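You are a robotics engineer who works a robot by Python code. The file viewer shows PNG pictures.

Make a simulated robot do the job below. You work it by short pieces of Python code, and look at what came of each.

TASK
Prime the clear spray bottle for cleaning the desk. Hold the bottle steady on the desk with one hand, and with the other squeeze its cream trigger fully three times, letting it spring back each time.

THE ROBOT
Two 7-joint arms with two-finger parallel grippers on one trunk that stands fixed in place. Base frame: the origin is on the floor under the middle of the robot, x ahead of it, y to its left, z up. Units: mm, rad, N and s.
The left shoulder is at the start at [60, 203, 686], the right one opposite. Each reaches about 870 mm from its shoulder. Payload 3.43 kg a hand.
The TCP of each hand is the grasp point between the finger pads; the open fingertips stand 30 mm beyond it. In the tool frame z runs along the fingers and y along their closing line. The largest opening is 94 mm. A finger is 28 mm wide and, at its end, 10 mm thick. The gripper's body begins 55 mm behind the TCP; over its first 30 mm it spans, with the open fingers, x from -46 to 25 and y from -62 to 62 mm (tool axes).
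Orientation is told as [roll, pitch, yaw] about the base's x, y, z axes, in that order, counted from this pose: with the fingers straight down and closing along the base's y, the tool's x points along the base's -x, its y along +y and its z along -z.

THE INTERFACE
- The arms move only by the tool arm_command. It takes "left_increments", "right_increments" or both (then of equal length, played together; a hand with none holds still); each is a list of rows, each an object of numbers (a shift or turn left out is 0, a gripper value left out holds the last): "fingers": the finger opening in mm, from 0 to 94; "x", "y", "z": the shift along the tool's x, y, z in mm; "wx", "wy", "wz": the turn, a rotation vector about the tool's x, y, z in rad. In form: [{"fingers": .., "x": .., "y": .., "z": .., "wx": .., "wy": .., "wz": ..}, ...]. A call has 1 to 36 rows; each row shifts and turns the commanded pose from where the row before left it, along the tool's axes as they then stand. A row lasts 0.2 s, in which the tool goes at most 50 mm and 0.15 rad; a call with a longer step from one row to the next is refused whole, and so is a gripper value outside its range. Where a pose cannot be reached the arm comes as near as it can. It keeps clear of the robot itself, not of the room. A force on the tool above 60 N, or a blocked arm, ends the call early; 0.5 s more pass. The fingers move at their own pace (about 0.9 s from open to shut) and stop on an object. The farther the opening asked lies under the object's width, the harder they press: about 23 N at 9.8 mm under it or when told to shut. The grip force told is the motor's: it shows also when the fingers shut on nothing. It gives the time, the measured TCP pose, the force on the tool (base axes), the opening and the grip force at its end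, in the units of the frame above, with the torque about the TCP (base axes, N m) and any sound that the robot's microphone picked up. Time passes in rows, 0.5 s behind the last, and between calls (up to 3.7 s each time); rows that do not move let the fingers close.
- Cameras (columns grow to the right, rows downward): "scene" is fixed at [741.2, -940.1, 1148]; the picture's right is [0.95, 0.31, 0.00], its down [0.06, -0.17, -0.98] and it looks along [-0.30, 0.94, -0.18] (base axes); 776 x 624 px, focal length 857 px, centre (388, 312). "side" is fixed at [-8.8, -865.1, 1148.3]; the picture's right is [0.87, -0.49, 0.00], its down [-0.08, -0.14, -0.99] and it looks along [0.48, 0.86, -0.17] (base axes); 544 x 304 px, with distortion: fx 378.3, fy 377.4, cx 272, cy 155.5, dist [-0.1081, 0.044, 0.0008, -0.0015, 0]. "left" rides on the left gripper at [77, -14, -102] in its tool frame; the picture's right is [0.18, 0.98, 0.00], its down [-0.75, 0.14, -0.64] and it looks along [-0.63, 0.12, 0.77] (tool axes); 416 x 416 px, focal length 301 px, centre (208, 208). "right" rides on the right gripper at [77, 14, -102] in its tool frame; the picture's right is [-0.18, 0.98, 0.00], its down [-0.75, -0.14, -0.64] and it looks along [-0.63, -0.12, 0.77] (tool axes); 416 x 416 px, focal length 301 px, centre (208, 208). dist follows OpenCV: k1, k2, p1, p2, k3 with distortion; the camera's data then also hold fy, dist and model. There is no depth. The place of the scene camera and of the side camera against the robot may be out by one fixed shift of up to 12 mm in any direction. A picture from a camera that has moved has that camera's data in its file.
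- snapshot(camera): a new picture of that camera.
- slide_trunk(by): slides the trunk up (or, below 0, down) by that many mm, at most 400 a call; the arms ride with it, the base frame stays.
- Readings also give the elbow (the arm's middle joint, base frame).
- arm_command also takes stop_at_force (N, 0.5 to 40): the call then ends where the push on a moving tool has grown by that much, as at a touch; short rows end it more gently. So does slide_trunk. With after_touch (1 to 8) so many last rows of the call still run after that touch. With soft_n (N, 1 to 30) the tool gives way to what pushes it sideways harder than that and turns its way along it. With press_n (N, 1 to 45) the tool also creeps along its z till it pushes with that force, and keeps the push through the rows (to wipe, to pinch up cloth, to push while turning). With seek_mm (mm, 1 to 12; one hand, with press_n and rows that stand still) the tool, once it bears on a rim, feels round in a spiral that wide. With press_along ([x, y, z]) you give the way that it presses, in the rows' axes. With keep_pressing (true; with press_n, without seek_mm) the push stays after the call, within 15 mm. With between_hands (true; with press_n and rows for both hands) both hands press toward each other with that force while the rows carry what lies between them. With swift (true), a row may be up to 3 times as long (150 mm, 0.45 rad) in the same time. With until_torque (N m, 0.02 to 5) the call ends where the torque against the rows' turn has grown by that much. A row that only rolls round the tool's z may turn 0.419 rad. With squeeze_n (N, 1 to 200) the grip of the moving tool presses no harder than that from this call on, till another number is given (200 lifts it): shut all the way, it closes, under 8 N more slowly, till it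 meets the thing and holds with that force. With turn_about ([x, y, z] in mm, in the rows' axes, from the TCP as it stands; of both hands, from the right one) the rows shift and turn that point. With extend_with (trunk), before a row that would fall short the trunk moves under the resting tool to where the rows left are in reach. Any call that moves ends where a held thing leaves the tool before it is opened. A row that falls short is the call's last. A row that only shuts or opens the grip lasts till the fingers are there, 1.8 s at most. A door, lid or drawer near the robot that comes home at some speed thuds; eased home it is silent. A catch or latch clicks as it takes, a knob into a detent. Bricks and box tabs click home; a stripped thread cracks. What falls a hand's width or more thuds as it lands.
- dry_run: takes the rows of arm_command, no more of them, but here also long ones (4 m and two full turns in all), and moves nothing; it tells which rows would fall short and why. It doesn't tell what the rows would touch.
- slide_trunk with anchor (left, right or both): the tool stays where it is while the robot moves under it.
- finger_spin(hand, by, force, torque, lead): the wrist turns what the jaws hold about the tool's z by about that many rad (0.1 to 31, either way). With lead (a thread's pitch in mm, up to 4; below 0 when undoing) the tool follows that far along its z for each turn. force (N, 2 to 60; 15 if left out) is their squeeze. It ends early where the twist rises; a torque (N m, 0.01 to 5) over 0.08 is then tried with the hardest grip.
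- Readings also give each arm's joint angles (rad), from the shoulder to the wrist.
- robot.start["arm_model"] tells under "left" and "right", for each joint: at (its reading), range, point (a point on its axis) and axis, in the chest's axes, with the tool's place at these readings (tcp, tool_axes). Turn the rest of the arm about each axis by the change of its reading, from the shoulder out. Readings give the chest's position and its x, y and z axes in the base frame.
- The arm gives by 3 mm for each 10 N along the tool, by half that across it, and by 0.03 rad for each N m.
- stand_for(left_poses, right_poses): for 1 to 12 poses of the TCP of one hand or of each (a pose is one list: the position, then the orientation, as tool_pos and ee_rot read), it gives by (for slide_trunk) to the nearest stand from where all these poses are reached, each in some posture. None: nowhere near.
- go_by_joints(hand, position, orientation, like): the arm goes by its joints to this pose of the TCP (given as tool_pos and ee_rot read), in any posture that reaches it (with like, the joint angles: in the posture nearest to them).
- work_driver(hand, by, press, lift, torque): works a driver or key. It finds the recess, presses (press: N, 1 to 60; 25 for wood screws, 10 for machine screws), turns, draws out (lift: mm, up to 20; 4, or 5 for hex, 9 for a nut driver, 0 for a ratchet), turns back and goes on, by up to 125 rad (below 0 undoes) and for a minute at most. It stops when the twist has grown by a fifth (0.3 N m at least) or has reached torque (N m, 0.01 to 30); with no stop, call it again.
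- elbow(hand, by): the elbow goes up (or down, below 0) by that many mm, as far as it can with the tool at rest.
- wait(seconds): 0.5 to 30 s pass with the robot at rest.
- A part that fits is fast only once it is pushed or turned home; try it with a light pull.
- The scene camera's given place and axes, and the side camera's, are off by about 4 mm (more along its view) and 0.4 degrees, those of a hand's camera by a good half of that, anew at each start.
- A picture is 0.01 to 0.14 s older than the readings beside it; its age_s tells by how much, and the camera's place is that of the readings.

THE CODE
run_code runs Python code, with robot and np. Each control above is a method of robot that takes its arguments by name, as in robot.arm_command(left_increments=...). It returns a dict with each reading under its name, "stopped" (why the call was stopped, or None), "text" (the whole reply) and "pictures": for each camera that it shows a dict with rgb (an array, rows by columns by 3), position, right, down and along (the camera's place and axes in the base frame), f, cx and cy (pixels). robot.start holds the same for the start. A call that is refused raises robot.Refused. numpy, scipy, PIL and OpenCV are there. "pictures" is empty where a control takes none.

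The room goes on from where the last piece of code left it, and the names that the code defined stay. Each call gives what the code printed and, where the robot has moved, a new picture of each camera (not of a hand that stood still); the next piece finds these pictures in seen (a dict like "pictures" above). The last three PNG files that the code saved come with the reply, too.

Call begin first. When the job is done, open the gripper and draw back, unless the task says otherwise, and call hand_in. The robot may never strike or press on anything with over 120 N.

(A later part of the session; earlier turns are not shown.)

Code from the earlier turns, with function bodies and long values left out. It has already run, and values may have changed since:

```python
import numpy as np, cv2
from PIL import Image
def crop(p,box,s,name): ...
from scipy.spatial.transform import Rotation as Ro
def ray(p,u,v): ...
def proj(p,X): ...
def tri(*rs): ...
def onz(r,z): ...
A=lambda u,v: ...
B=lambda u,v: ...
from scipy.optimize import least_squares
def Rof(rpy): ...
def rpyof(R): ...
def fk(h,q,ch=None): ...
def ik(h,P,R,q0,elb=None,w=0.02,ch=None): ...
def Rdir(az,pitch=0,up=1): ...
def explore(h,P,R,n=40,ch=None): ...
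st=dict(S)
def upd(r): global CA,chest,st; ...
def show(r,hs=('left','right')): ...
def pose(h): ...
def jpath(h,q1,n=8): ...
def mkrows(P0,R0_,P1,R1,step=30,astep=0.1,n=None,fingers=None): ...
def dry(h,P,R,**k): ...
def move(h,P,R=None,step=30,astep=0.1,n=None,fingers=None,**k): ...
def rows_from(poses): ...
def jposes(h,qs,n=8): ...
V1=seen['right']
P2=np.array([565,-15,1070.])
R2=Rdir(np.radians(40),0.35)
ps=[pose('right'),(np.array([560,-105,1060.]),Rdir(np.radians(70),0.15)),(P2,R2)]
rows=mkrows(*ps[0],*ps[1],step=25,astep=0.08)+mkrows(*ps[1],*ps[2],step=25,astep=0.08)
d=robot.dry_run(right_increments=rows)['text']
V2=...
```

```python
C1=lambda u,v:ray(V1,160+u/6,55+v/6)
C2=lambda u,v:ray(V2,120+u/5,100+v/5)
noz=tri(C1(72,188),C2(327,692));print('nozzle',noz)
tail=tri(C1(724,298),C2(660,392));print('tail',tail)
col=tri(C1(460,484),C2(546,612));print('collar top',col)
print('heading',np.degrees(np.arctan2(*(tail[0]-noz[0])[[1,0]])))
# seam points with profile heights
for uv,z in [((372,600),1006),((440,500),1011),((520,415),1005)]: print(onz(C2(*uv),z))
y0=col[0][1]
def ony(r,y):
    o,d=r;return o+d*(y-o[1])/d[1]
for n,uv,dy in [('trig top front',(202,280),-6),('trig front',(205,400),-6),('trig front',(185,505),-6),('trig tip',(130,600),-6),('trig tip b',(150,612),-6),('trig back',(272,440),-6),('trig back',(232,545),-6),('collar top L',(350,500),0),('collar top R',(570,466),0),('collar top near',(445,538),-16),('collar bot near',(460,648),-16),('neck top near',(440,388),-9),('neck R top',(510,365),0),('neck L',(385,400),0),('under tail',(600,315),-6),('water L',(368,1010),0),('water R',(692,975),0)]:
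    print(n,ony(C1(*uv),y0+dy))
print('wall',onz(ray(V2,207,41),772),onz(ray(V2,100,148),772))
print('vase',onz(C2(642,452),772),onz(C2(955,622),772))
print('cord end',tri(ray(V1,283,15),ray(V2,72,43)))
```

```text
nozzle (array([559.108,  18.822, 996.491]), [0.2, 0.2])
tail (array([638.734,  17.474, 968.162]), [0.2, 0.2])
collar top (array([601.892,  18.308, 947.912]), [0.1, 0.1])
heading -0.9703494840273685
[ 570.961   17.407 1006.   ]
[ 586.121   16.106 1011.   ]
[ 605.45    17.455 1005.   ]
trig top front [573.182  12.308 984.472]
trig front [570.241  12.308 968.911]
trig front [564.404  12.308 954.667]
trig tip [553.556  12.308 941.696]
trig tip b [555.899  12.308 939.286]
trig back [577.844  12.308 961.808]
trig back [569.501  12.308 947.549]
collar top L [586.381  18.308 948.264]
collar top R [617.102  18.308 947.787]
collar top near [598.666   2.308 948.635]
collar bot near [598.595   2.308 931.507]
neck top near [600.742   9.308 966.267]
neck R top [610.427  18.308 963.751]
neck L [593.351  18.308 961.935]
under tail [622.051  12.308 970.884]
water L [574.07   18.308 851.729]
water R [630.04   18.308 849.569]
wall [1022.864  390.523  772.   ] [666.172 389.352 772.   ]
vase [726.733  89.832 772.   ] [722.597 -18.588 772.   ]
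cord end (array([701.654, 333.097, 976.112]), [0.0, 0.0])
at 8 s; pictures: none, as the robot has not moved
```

```python
BX=np.array([602,18.2])
RR=Rdir(np.radians(89))
ps=[pose('right'),(np.array([560,-105,1060.]),Rdir(np.radians(70),0.15)),(np.array([582,-120,985.]),RR)]
rows=mkrows(*ps[0],*ps[1],step=25,astep=0.08)+mkrows(*ps[1],*ps[2],step=25,astep=0.08)
d=robot.dry_run(right_increments=rows)['text'];print(d)
if 'every row' in d:
    r=upd(robot.arm_command(right_increments=rows));show(r);print(r['right_joint angles'])
RL=Rdir(np.radians(-55),0.12)
PLg=np.array([BX[0],BX[1],845.])
PL=PLg-RL[:,2]*110+[0,0,30]
for P in (PLg,PL):
    q,e,pts=ik('left',P,RL,np.array([-0.27,0.31,-0.05,1.87,1.8,0.56,0.82]),elb=np.array([170,265,1010.]))
    print(P,q,e,pts[3],pts[5])
qL=q
jpath('left',qL,10)
```

```text
every row is in reach
t 11.2 stopped None
  left pos [283.5, 129.7, 979.0] rot [-0.002, 0.002, 0.0] F [-0.7, -0.5, -0.6] T [0.0, -0.04, 0.01] w 94.0 g 0.0 elb [63.7, 297.4, 1015.3]
  right pos [583.9, -120.1, 985.5] rot [3.001, 1.566, 1.413] F [-0.1, 1.2, -0.2] T [-0.01, 0.0, 0.0] w 94.1 g 0.0 elb [268.9, -355.2, 912.4]
   ["right joints allow a turn about the tool's z of: [1.222, -5.411]"]
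[0.429, 0.611, 0.791, 1.028, 0.778, 1.368, 1.721]
[602.   18.2 845. ] [-0.447  0.353 -0.323  1.819  1.721  0.75   0.923] 0.01718151714237649 [201.522 257.045 996.184] [485.187 184.881 869.529]
[539.36  107.659 888.168] [-1.173  0.199 -1.277  1.941  1.559  0.989  1.101] 0.025900652276546806 [ 122.644  261.975 1020.299] [422.606 274.359 912.668]
0.0 tcp [282. 130. 981.] z [ 0. -0. -1.] x [-1.  0. -0.] elb [  67.  297. 1018.] wr [ 282.  130. 1186.]
0.1 tcp [294. 109. 958.] z [-0.11 -0.17 -0.98] x [-0.99 -0.03  0.12] elb [  78.  300. 1017.] wr [ 317.  143. 1159.]
0.2 tcp [305.  86. 941.] z [-0.21 -0.34 -0.92] x [-0.97 -0.07  0.25] elb [  89.  301. 1016.] wr [ 348.  155. 1129.]
0.3 tcp [319.  64. 929.] z [-0.28 -0.5  -0.82] x [-0.91 -0.13  0.38] elb [  99.  301. 1015.] wr [ 376.  166. 1097.]
0.4 tcp [338.  44. 922.] z [-0.3  -0.65 -0.7 ] x [-0.83 -0.18  0.52] elb [ 107.  298. 1014.] wr [ 398.  178. 1065.]
0.5 tcp [363.  30. 917.] z [-0.26 -0.78 -0.56] x [-0.72 -0.23  0.65] elb [ 115.  295. 1014.] wr [ 416.  191. 1033.]
0.6 tcp [394.  23. 914.] z [-0.16 -0.89 -0.43] x [-0.58 -0.27  0.77] elb [ 121.  290. 1015.] wr [ 428.  204. 1002.]
0.7 tcp [430.  25. 910.] z [-0.02 -0.95 -0.32] x [-0.42 -0.28  0.86] elb [ 124.  284. 1015.] wr [434. 220. 974.]
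0.8 tcp [469.  40. 904.] z [ 0.16 -0.96 -0.22] x [-0.25 -0.26  0.93] elb [ 126.  277. 1017.] wr [435. 237. 950.]
0.9 tcp [507.  67. 897.] z [ 0.37 -0.92 -0.16] x [-0.08 -0.2   0.98] elb [ 126.  270. 1018.] wr [431. 255. 929.]
1.0 tcp [539. 108. 888.] z [ 0.57 -0.81 -0.12] x [ 0.07 -0.1   0.99] elb [ 123.  262. 1020.] wr [423. 274. 913.]
at 11 s; pictures: scene, right, side
```

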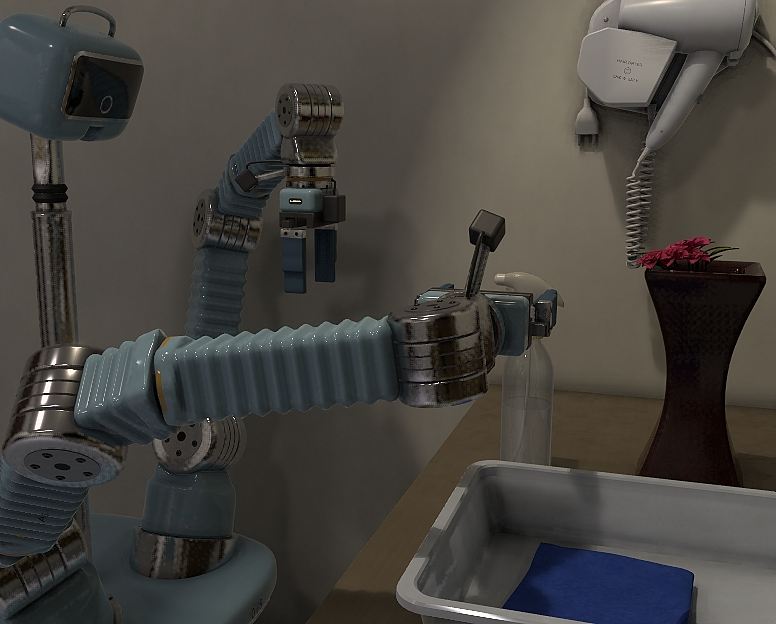

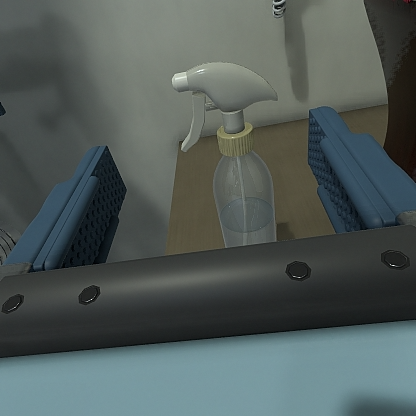

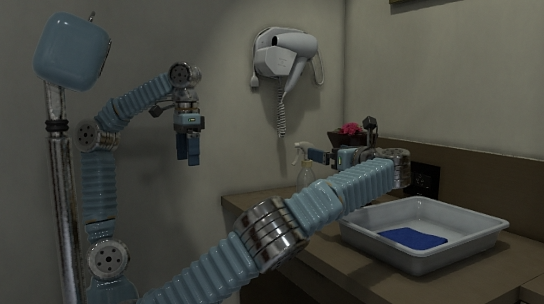

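```python
psL=jposes('left',[qL],12);psL[-1]=(PL,RL)
def seg(h,plist):
    rows=rows_from([pose(h)]+plist)
    d=robot.dry_run(**{h+'_increments':rows})['text']
    if 'every row' not in d: print(d);return False
    r=upd(robot.arm_command(**{h+'_increments':rows}));show(r,(h,));print('   q',r[h+'_joint angles']);return r['stopped'] is None
for a,b in [(1,3),(3,5),(5,7)]:
    if not seg('left',psL[a:b]): break
    if st['left_elbow'][1]>306: print('elbow out');break
```

```text
t 12.9 stopped None
  left pos [302.4, 93.3, 946.5] rot [-0.275, 0.201, 0.056] F [-0.9, -0.6, 0.2] T [0.02, 0.0, -0.05] w 94.0 g 0.0 elb [83.5, 301.0, 1013.5]
   ["left joints allow a turn about the tool's z of: [3.665, -2.269]"]
   q [0.049, -0.019, 0.67, 1.489, 0.068, 1.847, 0.747]
t 14.1 stopped None
  left pos [324.2, 57.8, 926.3] rot [-0.515, 0.45, 0.167] F [-0.2, 0.1, 0.1] T [0.03, 0.0, -0.02] w 94.0 g 0.0 elb [102.4, 303.5, 1013.0]
   ["left joints allow a turn about the tool's z of: [3.84, -2.094]"]
   q [0.106, 0.03, 0.604, 1.583, 0.351, 1.672, 0.852]
t 15.3 stopped None
  left pos [362.5, 30.6, 917.7] rot [-0.739, 0.709, 0.306] F [-0.9, 0.4, 0.6] T [0.01, 0.03, 0.03] w 94.0 g 0.1 elb [117.3, 311.5, 1009.6]
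   ["left joints allow a turn about the tool's z of: [4.014, -2.094]"]
   q [0.159, 0.072, 0.546, 1.674, 0.613, 1.466, 0.944]
elbow out
at 15 s; pictures: scene, right, left, side
```

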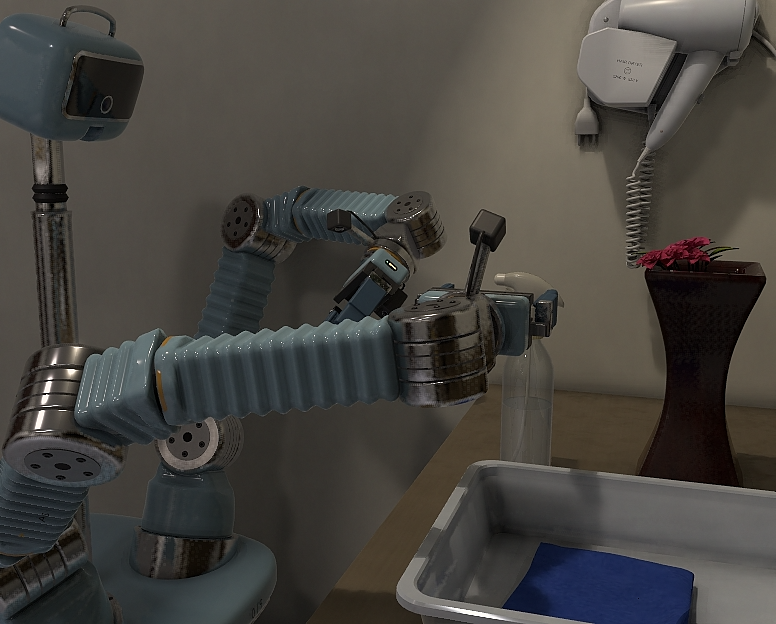

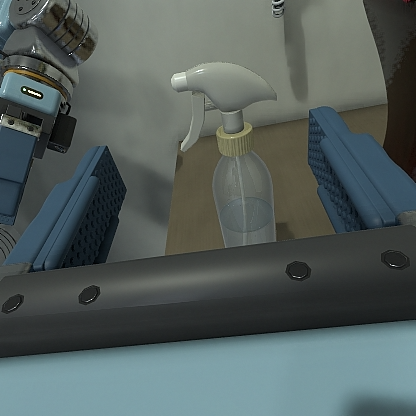

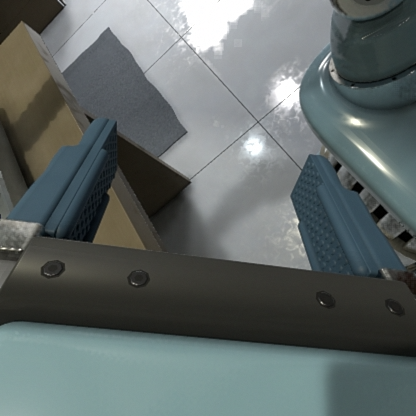

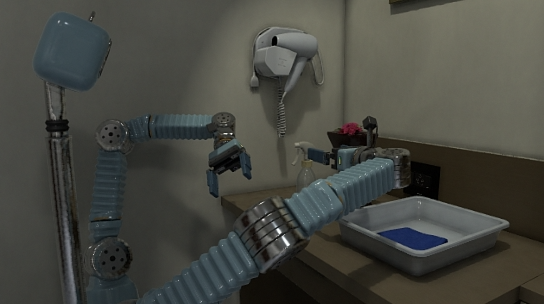

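```python
P,R=pose('left');q0=np.array(st['left_joint angles'])
for y in (310,290,270,250,230,210):
    q,e,pts=ik('left',P,R,q0,elb=np.array([110,y,1020.]));print(q,round(e,2),pts[3])
r=upd(robot.elbow(hand='left',by=14));show(r,('left',));print(r['left_joint angles'])
```

```text
[-0.148  0.066  0.213  1.676  0.635  1.479  0.918] 0.01 [ 117.005  303.758 1011.046]
[-0.926  0.078 -0.618  1.676  0.689  1.516  0.871] 0.0 [ 111.362  288.409 1016.357]
[-1.324  0.124 -1.072  1.676  0.744  1.559  0.822] 0.0 [ 106.231  271.265 1021.089]
[-1.482  0.184 -1.291  1.676  0.8    1.607  0.773] 0.01 [ 101.887  252.454 1024.966]
[-1.548  0.249 -1.421  1.676  0.857  1.66   0.724] 0.01 [  98.6    232.253 1027.717]
[-1.574  0.318 -1.513  1.676  0.913  1.718  0.677] 0.01 [  96.604  211.095 1029.119]
t 17.3 stopped None
  left pos [362.9, 30.7, 917.9] rot [-0.74, 0.708, 0.304] F [-0.4, -0.7, 0.1] T [0.01, 0.0, -0.02] w 94.0 g 0.0 elb [109.6, 287.7, 1018.2]
[-0.942, 0.077, -0.63, 1.672, 0.688, 1.518, 0.876]
at 17 s; pictures: scene, side
```

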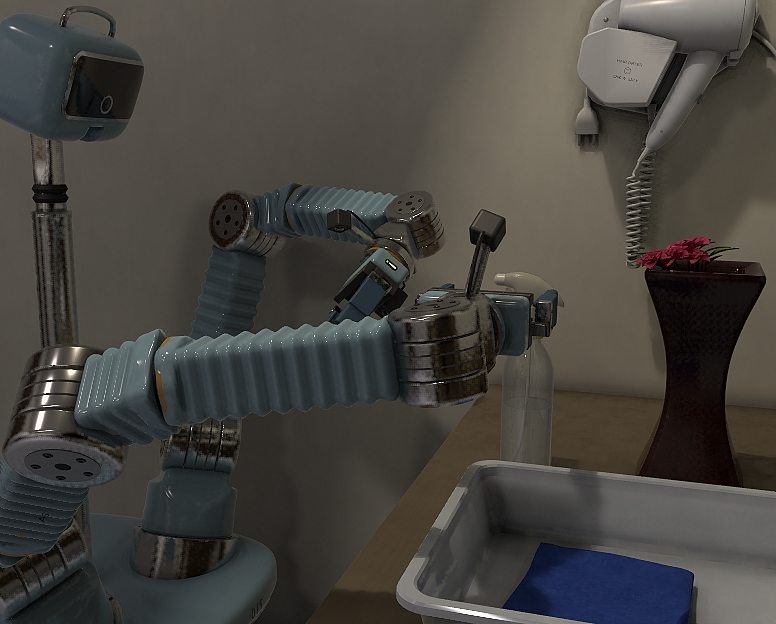

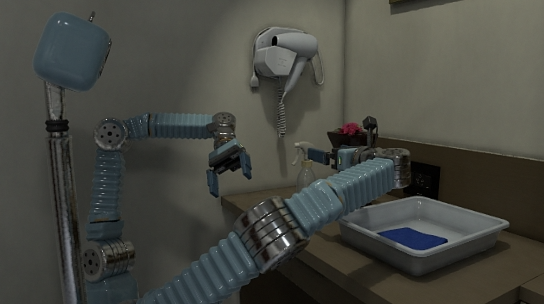

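```python
pl=[(p+np.array([dx,0,0]),R) for (p,R),dx in zip(psL[7:],[-5,-10,-15,-15,-10,0])]
for a,b in [(0,2),(2,3),(3,4),(4,5),(5,6)]:
    if not seg('left',pl[a:b]): break
    if st['left_elbow'][1]>304: print('elbow out',b);break
```

```text
t 18.5 stopped None
  left pos [406.3, 21.7, 910.7] rot [-0.87, 0.984, 0.534] F [-0.1, 0.2, -0.3] T [0.0, 0.02, 0.0] w 94.0 g 0.1 elb [113.4, 295.4, 1012.6]
   ["left joints allow a turn about the tool's z of: [3.84, -1.92]"]
   q [-0.88, 0.072, -0.661, 1.799, 0.939, 1.304, 0.983]
t 19.4 stopped None
  left pos [434.5, 31.6, 907.3] rot [-0.907, 1.129, 0.684] F [-0.1, -0.4, 0.9] T [-0.01, 0.01, 0.04] w 94.0 g 0.1 elb [111.8, 298.5, 1014.9]
   ["left joints allow a turn about the tool's z of: [4.014, -1.92]"]
   q [-0.841, 0.07, -0.682, 1.857, 1.072, 1.197, 1.021]
t 20.3 stopped None
  left pos [466.1, 46.1, 900.2] rot [-0.888, 1.257, 0.898] F [0.9, 0.4, 0.5] T [-0.01, 0.01, 0.03] w 94.0 g 0.1 elb [108.6, 302.4, 1011.3]
   ["left joints allow a turn about the tool's z of: [4.014, -1.92]"]
   q [-0.812, 0.059, -0.696, 1.913, 1.197, 1.063, 1.052]
t 21.8 stopped None
  left pos [502.7, 73.3, 896.5] rot [-0.677, 1.379, 1.303] F [-0.8, 0.0, -0.3] T [0.0, 0.0, 0.01] w 94.0 g 0.2 elb [115.3, 302.1, 1013.1]
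   ["left joints allow a turn about the tool's z of: [4.014, -1.92]"]
   q [-0.77, 0.07, -0.716, 1.927, 1.319, 0.96, 1.1]
t 22.8 stopped None
  left pos [541.3, 107.3, 887.5] rot [-0.005, 1.448, 2.175] F [0.6, -0.2, 0.9] T [-0.01, 0.0, 0.02] w 94.0 g 0.1 elb [117.5, 303.3, 1009.4]
   ["left joints allow a turn about the tool's z of: [4.014, -1.745]"]
   q [-0.726, 0.087, -0.737, 1.937, 1.461, 0.853, 1.122]
at 23 s; pictures: scene, left, side
```

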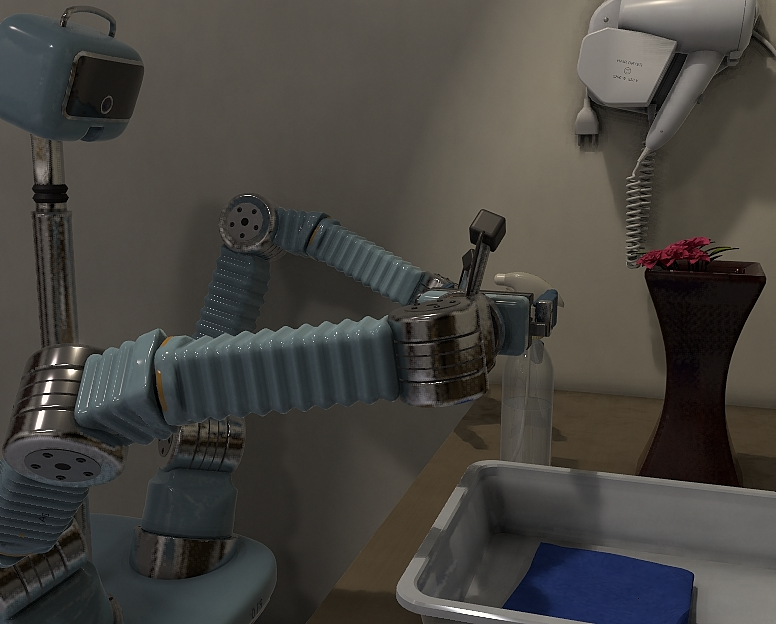

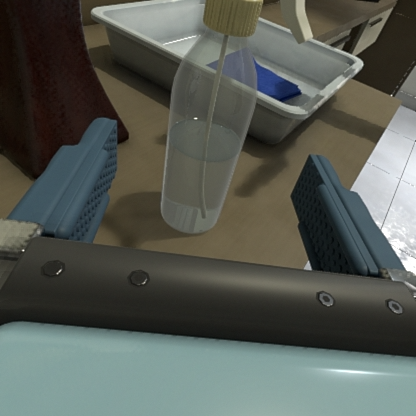

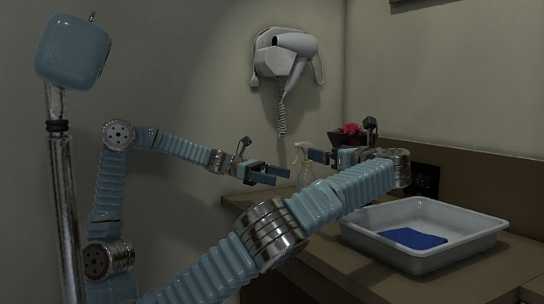

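```python
def overlay(p,name,s=3,box=None,circ=((769,29),(850.5,29),(931.5,15.4),(948,15.4)),c=None):
    c=BX if c is None else c
    im=cv2.resize(p['rgb'],None,fx=s,fy=s,interpolation=cv2.INTER_CUBIC)
    im=np.clip(im.astype(float)*1.4,0,255).astype(np.uint8)
    for z,r_ in circ:
        for t in np.linspace(0,2*np.pi,40):
            u=proj(p,[c[0]+r_*np.cos(t),c[1]+r_*np.sin(t),z])*s
            cv2.circle(im,(int(round(u[0])),int(round(u[1]))),1,(255,0,0),-1)
    if box: im=im[box[1]*s:box[3]*s,box[0]*s:box[2]*s]
    Image.fromarray(im).save(name)
VL1=seen['left']
overlay(VL1,'a.png',4,(130,0,330,250))
print(proj(VL1,[554,18.7,940]))
```

```text
[309.15   19.249]
at 23 s; pictures: a.png
```

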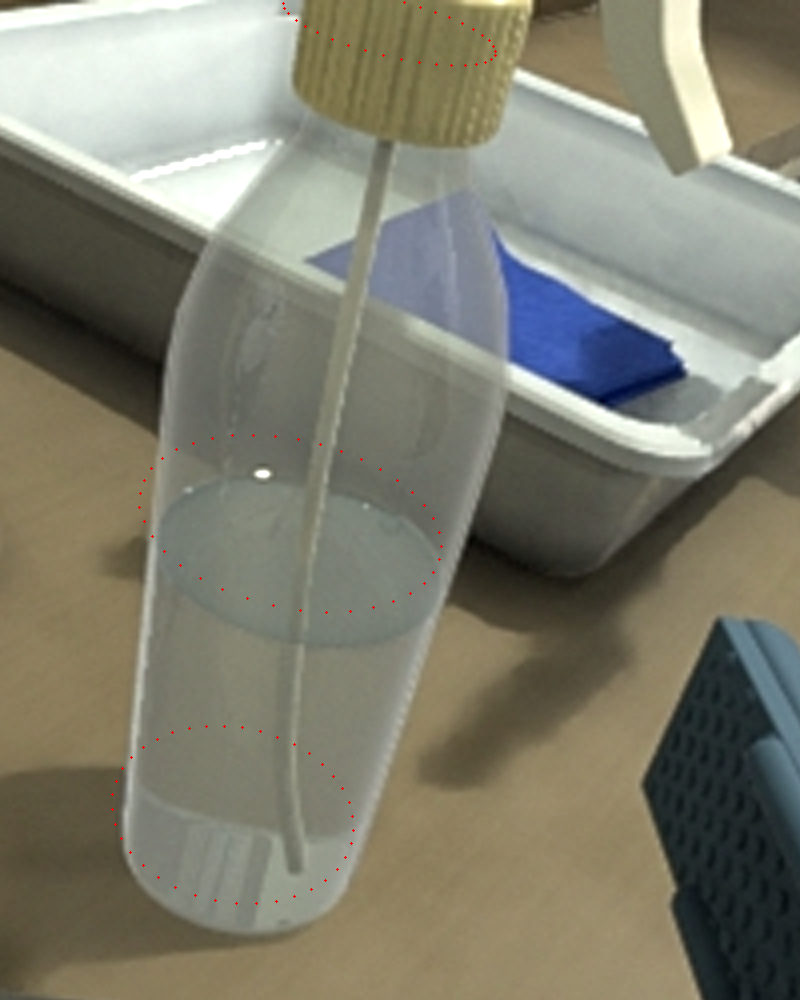

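```python
VR3=robot.snapshot(camera='right')['pictures']['right']
VL2=robot.snapshot(camera='left')['pictures']['left']
def tipov(p,h,name):
    P,R=pose(h);s=4
    im=cv2.resize(p['rgb'],None,fx=s,fy=s,interpolation=cv2.INTER_CUBIC)
    im=(255*(im/255.)**0.6).astype(np.uint8)
    for x in (-14,14):
        for y in (-47,47):
            for z in (30,0,-30):
                u=proj(p,P+R@[x,y,z])
                if z==30: print(h,x,y,u)
                u=(u+0.0)*s;cv2.circle(im,(int(u[0]),int(u[1])),3,(255,0,0),-1)
    Image.fromarray(im[90*s:330*s]).save(name)
    print(R.T@(p['position']-P),R.T@p['along'])
tipov(VR3,'right','a.png');tipov(VL2,'left','b.png')
```

```text
right -14 -47 [131.508 196.184]
right -14 47 [304.902 169.578]
right 14 -47 [112.028 152.089]
right 14 47 [306.086 118.553]
[  78.194   13.137 -101.926] [-0.63  -0.117  0.767]
left -14 -47 [112.256 165.981]
left -14 47 [286.266 192.699]
left 14 -47 [111.22 114.24]
left 14 47 [306.072 148.073]
[  76.423  -14.075 -102.408] [-0.631  0.12   0.766]
at 23 s; pictures: a.png, b.png
```

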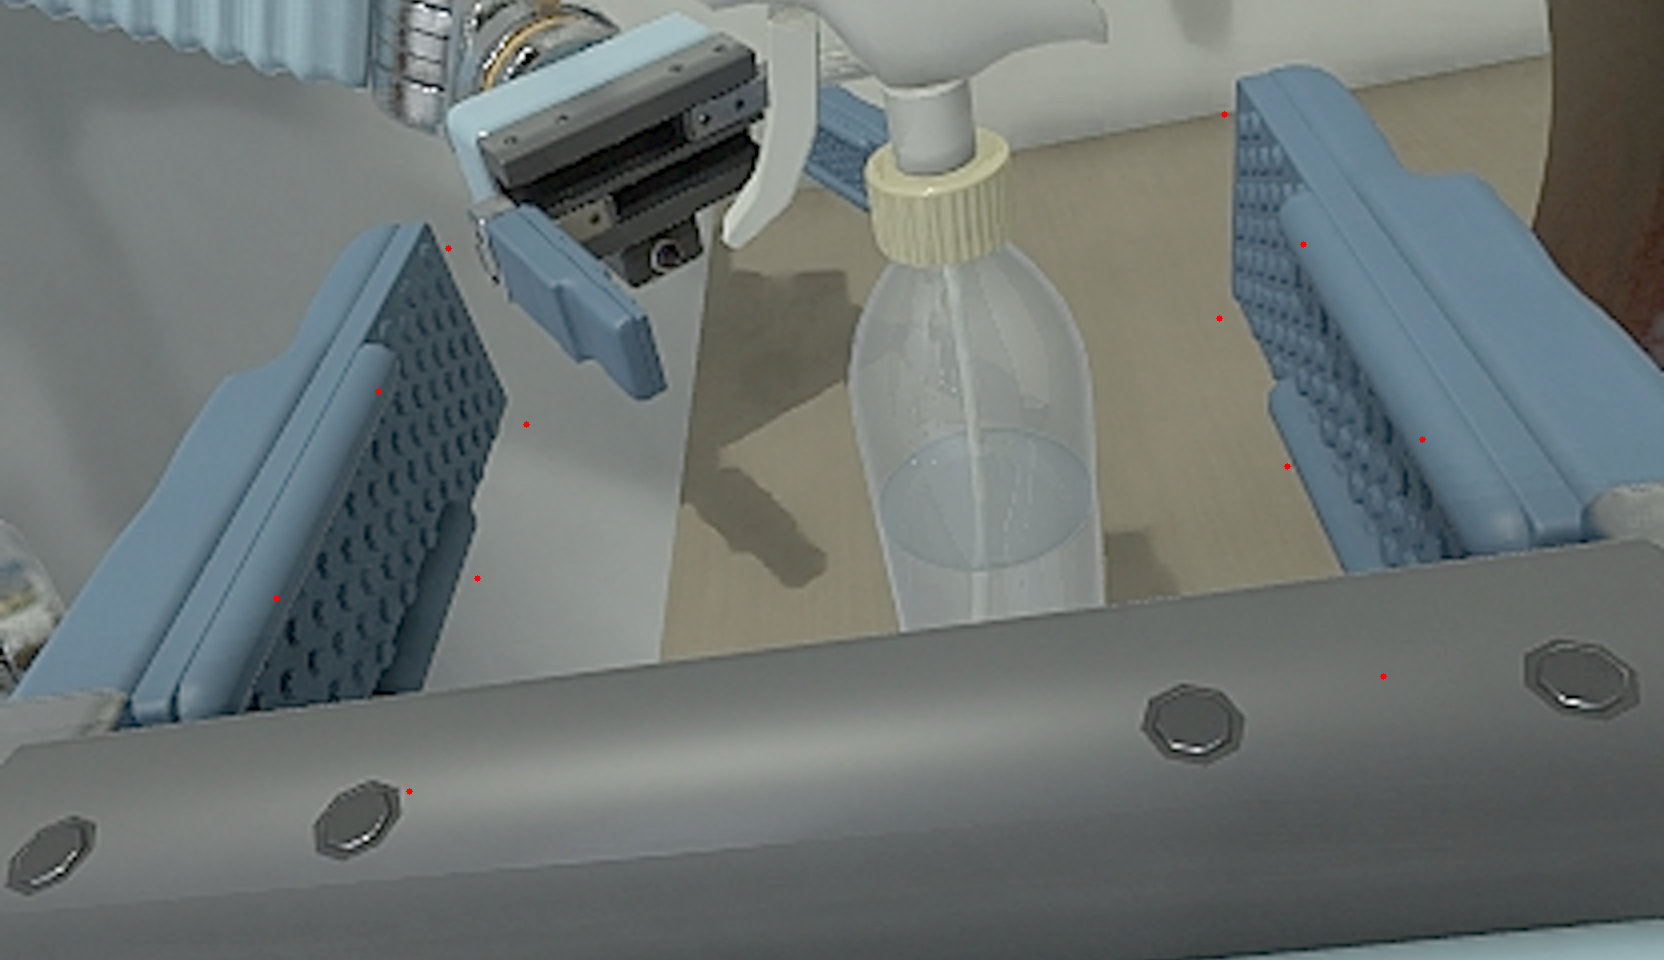

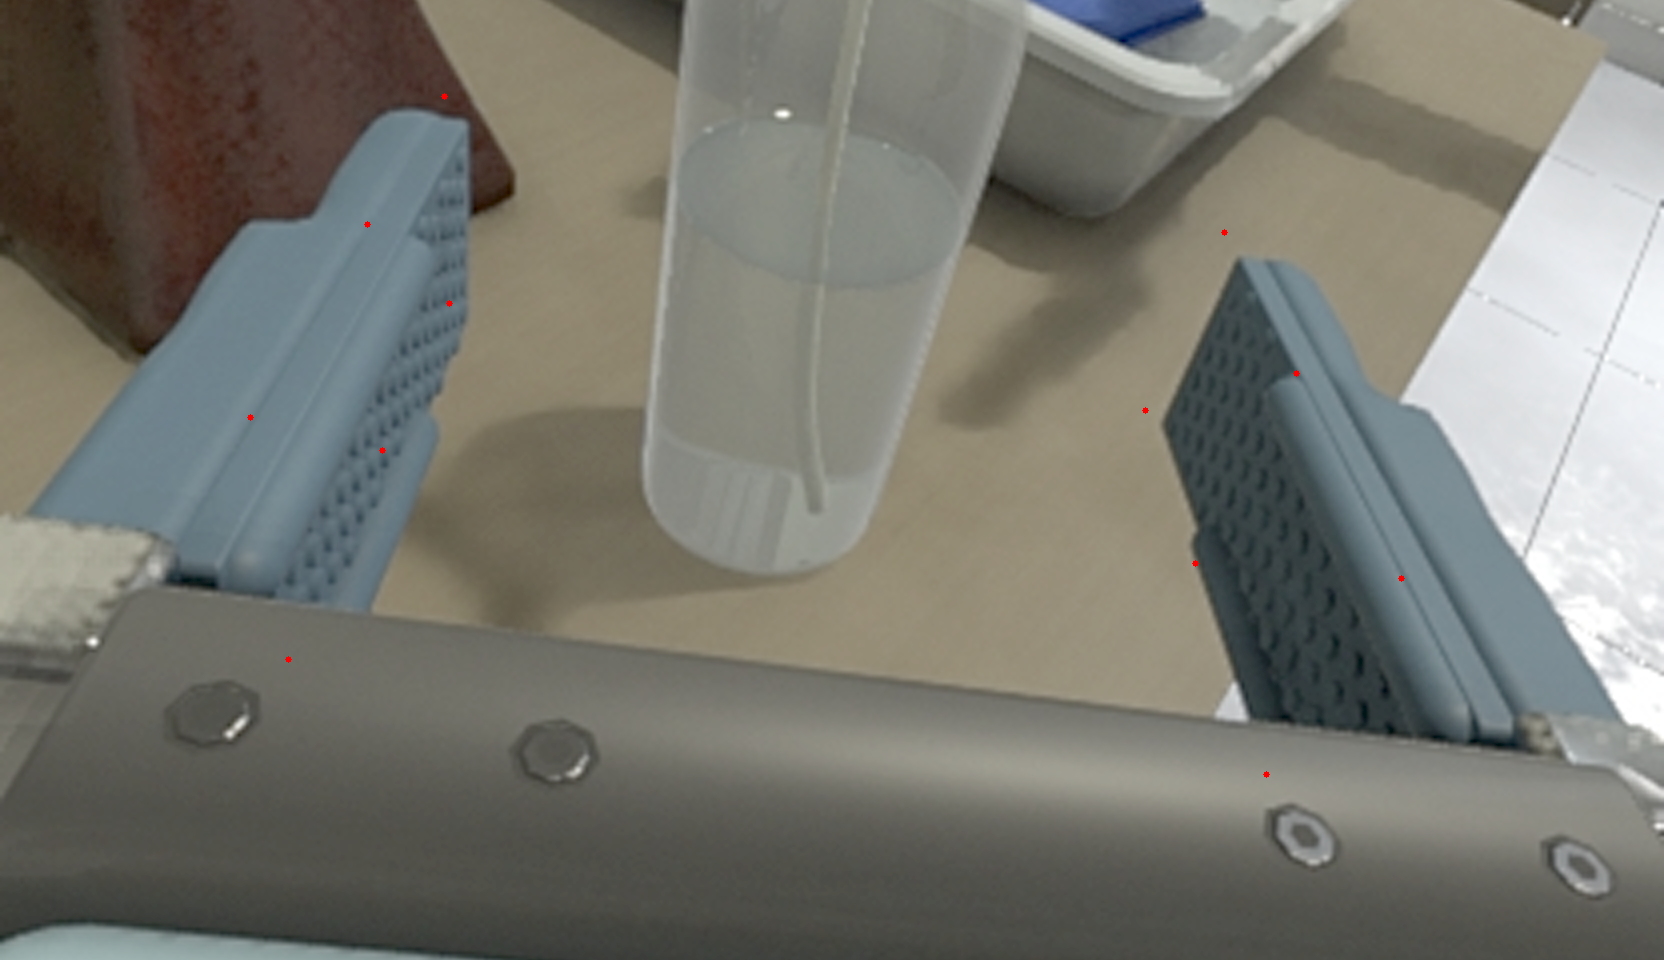

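```python
obs={'right':[((14,-47,30),(426,223)),((-14,-47,30),(508,402)),((14,47,30),(1238,82)),((-14,47,30),(1232,296))],
     'left':[((14,-47,30),(468,122)),((-14,-47,30),(467,322)),((14,47,30),(1240,258)),((-14,47,30),(1163,428))]}
def adj(p,h,x):
    q=dict(p);M=np.column_stack([p['right'],p['down'],p['along']])
    q['position']=p['position']+M@x[:3]
    M=M@Ro.from_rotvec(x[3:6]).as_matrix()
    q['right'],q['down'],q['along']=M.T
    return q
CAL={}
for h,p in (('right',VR3),('left',VL2)):
    P,R=pose(h)
    def f(x):
        q=adj(p,h,x)
        return np.concatenate([(proj(q,P+R@np.array(X))-(np.array(u)/4+[0,90]))/0.7 for X,u in obs[h]]+[x[:3]/3,x[3:]/0.004])
    s=least_squares(f,np.zeros(6));CAL[h]=s.x;print(h,s.x[:3],np.degrees(s.x[3:]),s.fun.round(1))
V1c,V2c,VL1c=adj(V1,'right',CAL['right']),adj(V2,'right',CAL['right']),adj(VL1,'left',CAL['left'])
C1=lambda u,v:ray(V1c,160+u/6,55+v/6)
C2=lambda u,v:ray(V2c,120+u/5,100+v/5)
CL=lambda u,v:ray(VL1c,130+u/4,v/4)
print('nozzle',tri(C1(72,188),C2(327,692)))
print('tail',tri(C1(724,298),C2(660,392)))
print('collar top',tri(C1(460,484),C2(546,612)))
print('water',tri(C1(530,993),CL(298,563)))
print('collar bottom',tri(C1(468,597),CL(397,108)))
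print('trig tip',tri(C1(138,596),CL(712,155)))
```

```text
right [0.571 1.764 5.986] [-0.115  0.034 -0.14 ] [ 0.3 -0.9  0.6  1.6 -0.2 -0.6 -0.6  0.2  0.2  0.6  2.  -0.5  0.1 -0.6]
left [-2.203 -2.555 -0.706] [ 0.01  -0.028 -0.089] [-0.2 -0.4  0.6  0.8  0.4 -1.1 -0.9  0.8 -0.7 -0.9 -0.2  0.  -0.1 -0.4]
nozzle (array([559.246,  18.876, 991.796]), [0.3, 0.3])
tail (array([637.828,  17.461, 964.151]), [0.4, 0.4])
collar top (array([601.507,  18.2  , 944.064]), [0.2, 0.2])
water (array([601.387,  20.731, 845.114]), [0.7, 0.7])
collar bottom (array([600.288,  20.671, 924.689]), [0.2, 0.2])
trig tip (array([553.677,  19.847, 934.04 ]), [0.1, 0.1])
at 23 s; pictures: none, as the robot has not moved
```

```python
BX=np.array([601.3,19.8])
RL=Rdir(np.radians(-55),0.08)
PLg=np.array([BX[0],BX[1],838.])+RL[:,2]*6
r=move('left',PLg-RL[:,2]*85+[0,0,5],RL,step=15)
if r['stopped'] is None and st['left_elbow'][1]<308:
    r=move('left',PLg-RL[:,2]*35,RL,step=10,stop_at_force=4)
VL3=adj(robot.snapshot(camera='left')['pictures']['left'],'left',CAL['left'])
overlay(VL3,'a.png',3,None,((762,29),(845,29),(880,29)))
```

```text
t 23.9 stopped None
  left pos [556.1, 84.0, 848.3] rot [-0.04, 1.487, 2.141] F [0.2, 0.0, -0.3] T [0.01, -0.01, -0.01] w 94.0 g 0.1 elb [149.5, 267.8, 1010.9]
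   ["left joints allow a turn about the tool's z of: [3.84, -2.094]"]
t 26.4 stopped None
  left pos [584.4, 42.3, 841.8] rot [0.014, 1.494, 2.191] F [0.0, 0.3, -0.7] T [-0.03, 0.01, 0.01] w 94.0 g 0.0 elb [183.0, 238.5, 1008.6]
   ["left joints allow a turn about the tool's z of: [4.712, -2.094]"]
at 26 s; pictures: scene, left, side, a.png
```

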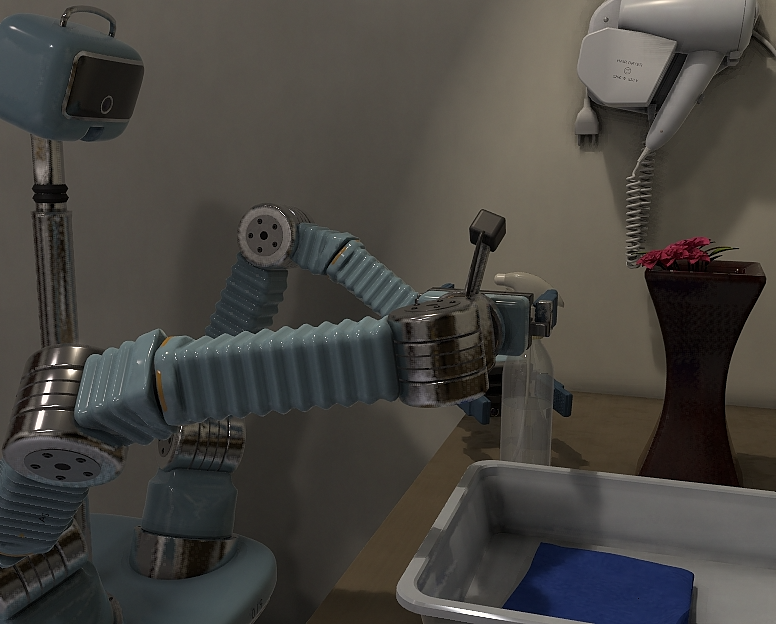

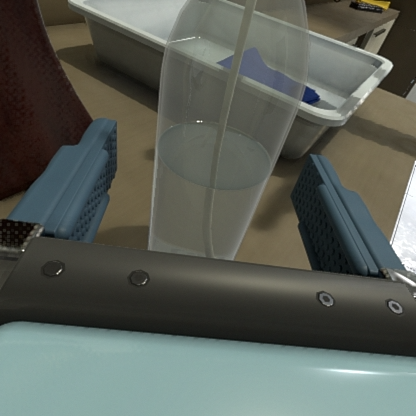

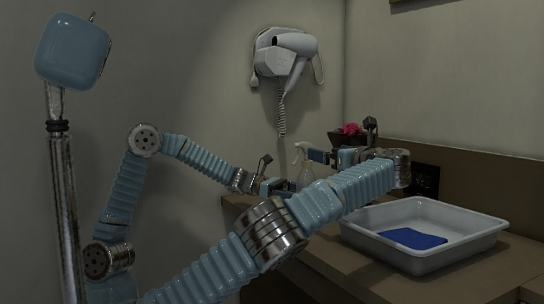

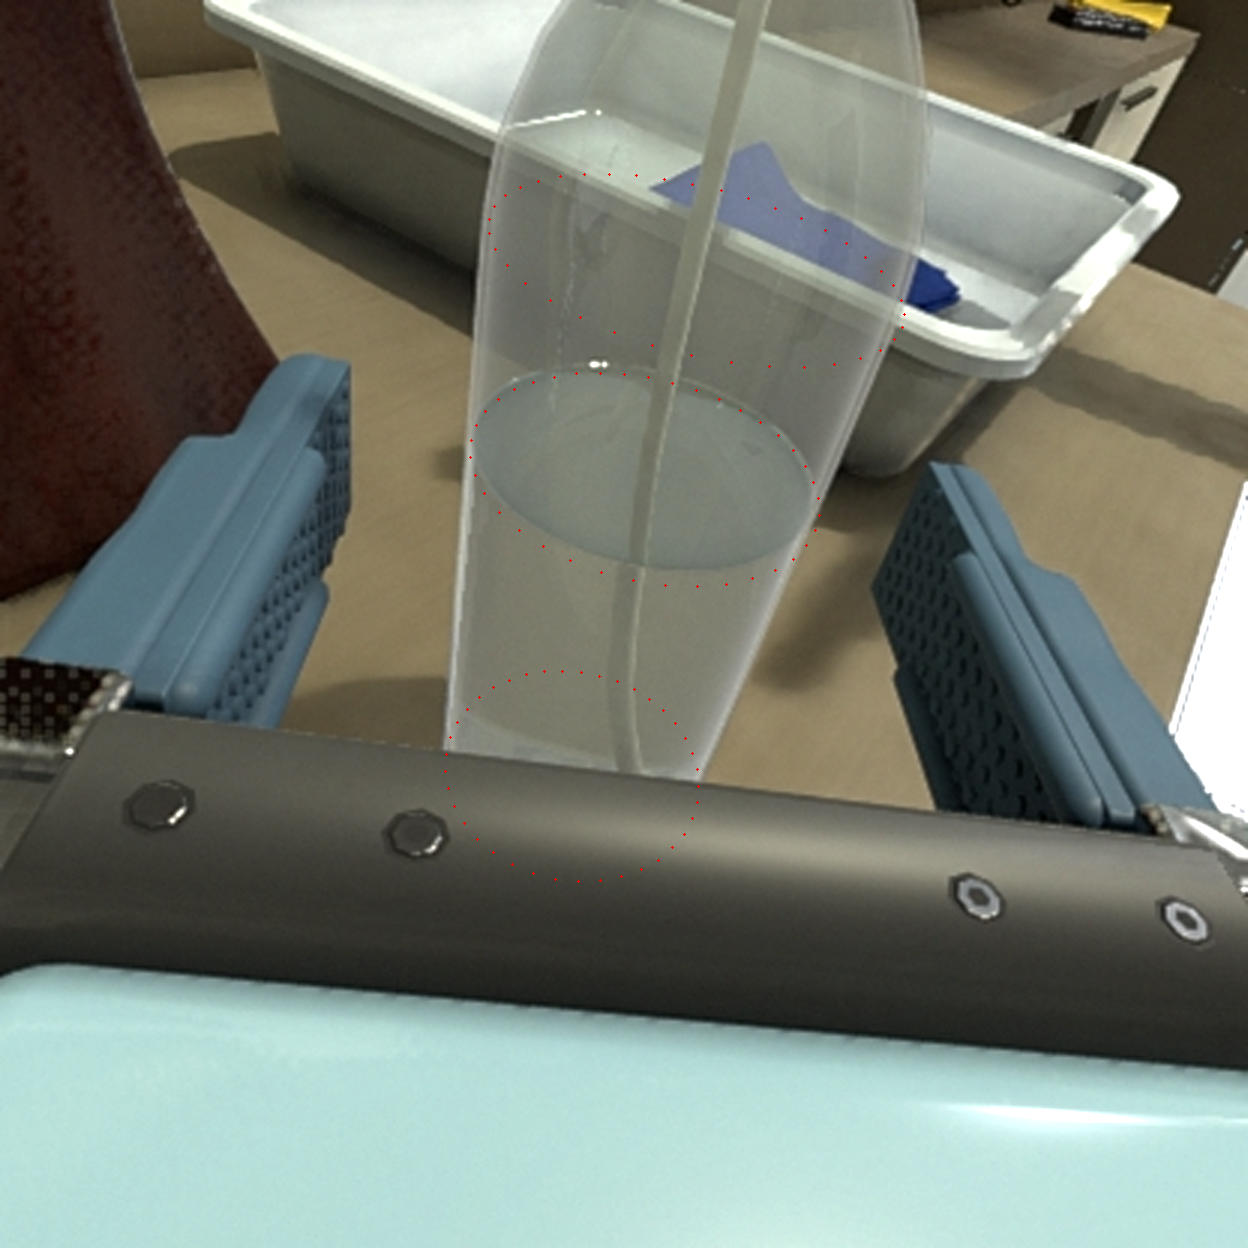

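```python
r=move('left',PLg,RL,step=10,stop_at_force=4)
P,R=pose('left');print('axis in tool',R.T@(np.array([*BX,P[2]])-P))
if r['stopped'] is None:
    r=upd(robot.arm_command(left_increments=[{'fingers':w} for w in (84,76,70,66,66)]));show(r,('left',))
VL3=adj(robot.snapshot(camera='left')['pictures']['left'],'left',CAL['left'])
overlay(VL3,'a.png',3,None,((762,29),(845,29),(880,29)))
```

```text
t 28.6 stopped None
  left pos [604.2, 15.9, 839.2] rot [0.019, 1.495, 2.207] F [0.8, 0.2, -0.4] T [0.01, 0.01, -0.02] w 94.0 g 0.1 elb [199.1, 217.8, 1000.7]
   ["left joints allow a turn about the tool's z of: [4.712, -2.094]"]
axis in tool [-0.368  0.108 -4.845]
t 30.4 stopped None
  left pos [604.6, 16.1, 839.3] rot [0.048, 1.489, 2.234] F [-1.0, 0.4, 0.3] T [0.0, 0.0, 0.01] w 65.9 g 0.6 elb [199.1, 217.8, 1000.7]
   ["left joints allow a turn about the tool's z of: [4.712, -2.094]"]
at 30 s; pictures: scene, left, side, a.png
```

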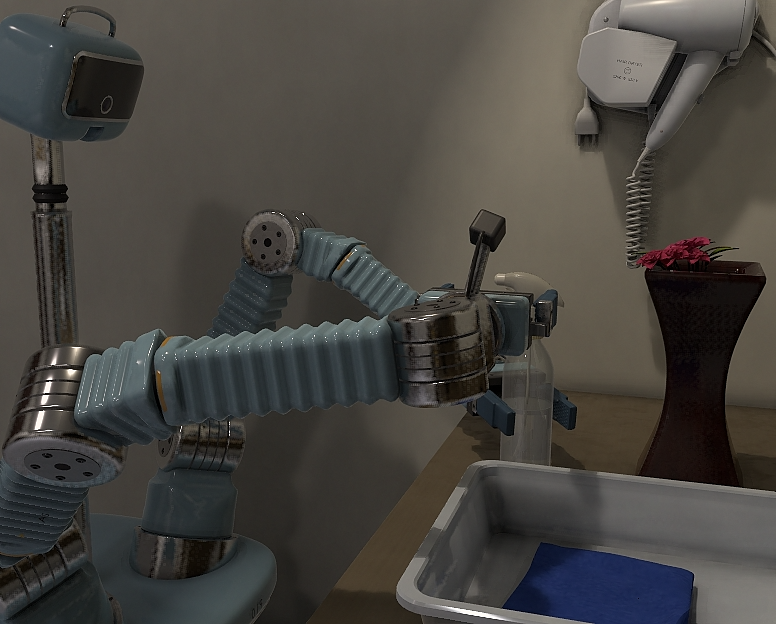

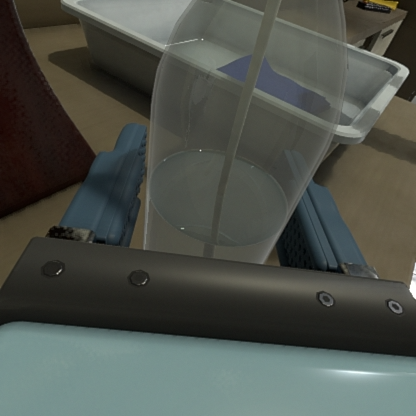

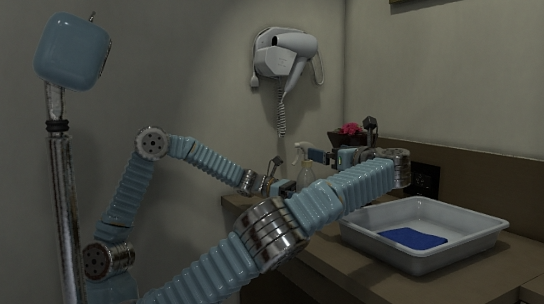

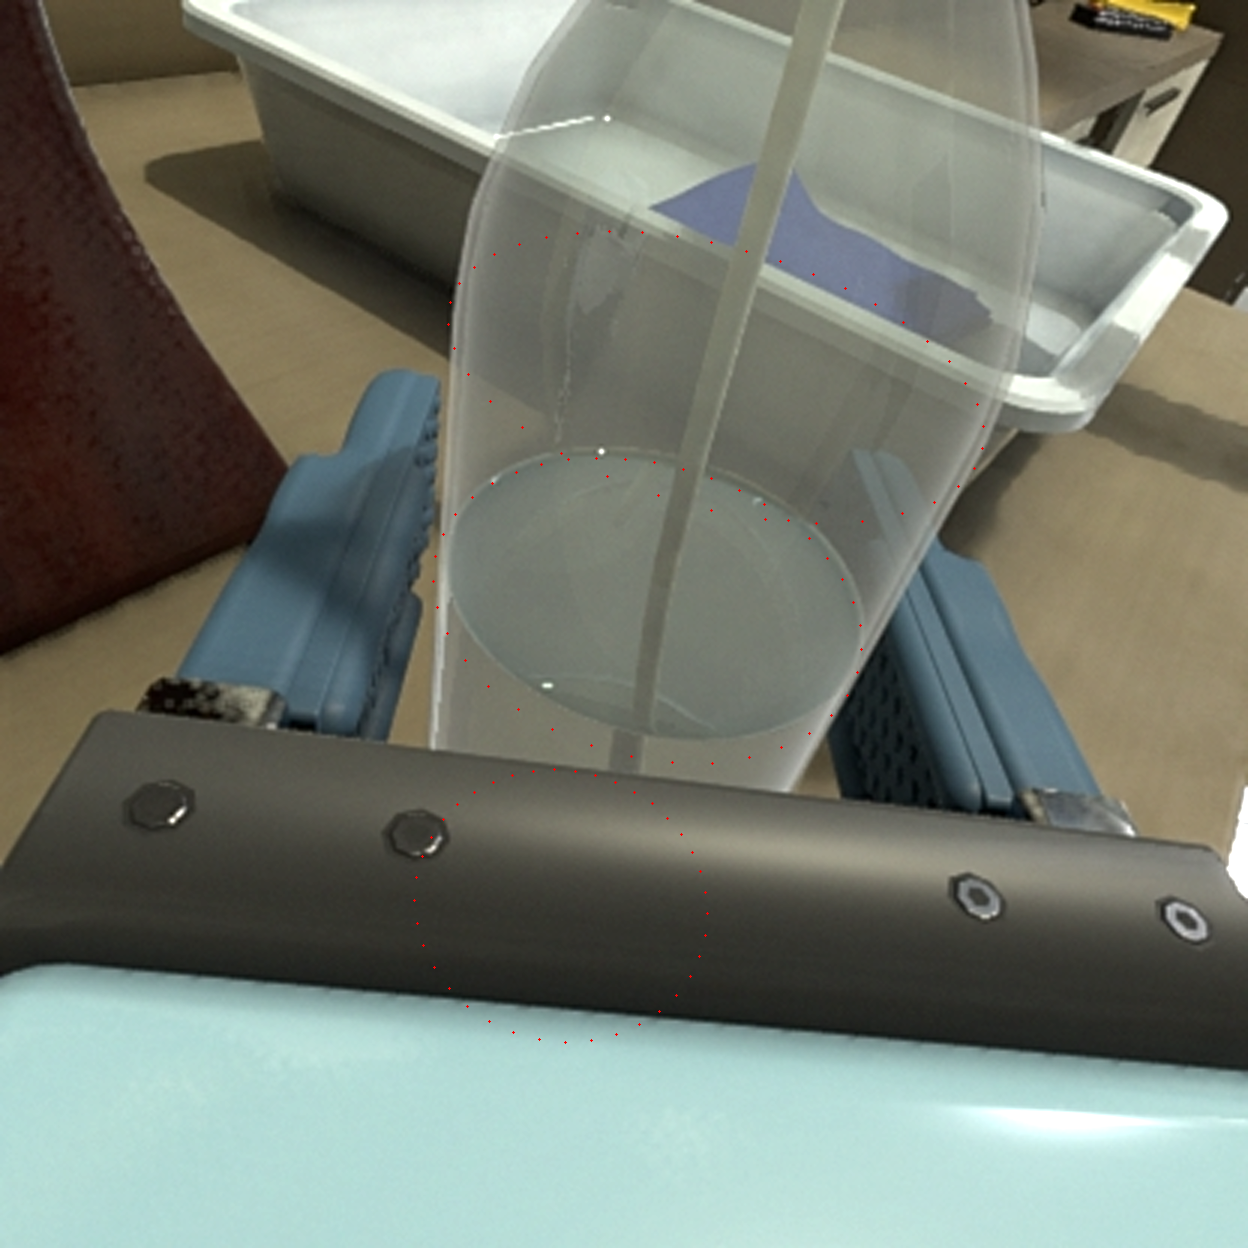

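```python
r=upd(robot.arm_command(left_increments=[{'fingers':w} for w in (62.5,59,55.5,55.5)],squeeze_n=18));show(r,('left',))
r=upd(robot.arm_command(left_increments=[{'fingers':w} for w in (52,48,44,44,44)],squeeze_n=18));show(r,('left',))
VR4=adj(robot.snapshot(camera='right')['pictures']['right'],'right',CAL['right'])
overlay(VR4,'a.png',5,(120,40,320,260),((845,29),(925.5,15.4),(943,15.4)))
```

```text
t 31.6 stopped None
  left pos [604.8, 17.0, 839.7] rot [0.038, 1.484, 2.226] F [-0.5, -0.9, -0.1] T [-0.04, 0.04, 0.0] w 62.8 g 13.6 elb [202.3, 219.1, 998.4]
   ["left joints allow a turn about the tool's z of: [4.712, -2.094]"]
t 32.8 stopped None
  left pos [604.8, 17.1, 839.7] rot [0.033, 1.485, 2.219] F [-0.4, -0.5, 0.4] T [0.0, 0.02, 0.0] w 62.8 g 13.3 elb [202.3, 219.1, 998.4]
   ["left joints allow a turn about the tool's z of: [4.712, -2.094]"]
at 33 s; pictures: scene, left, side, a.png
```

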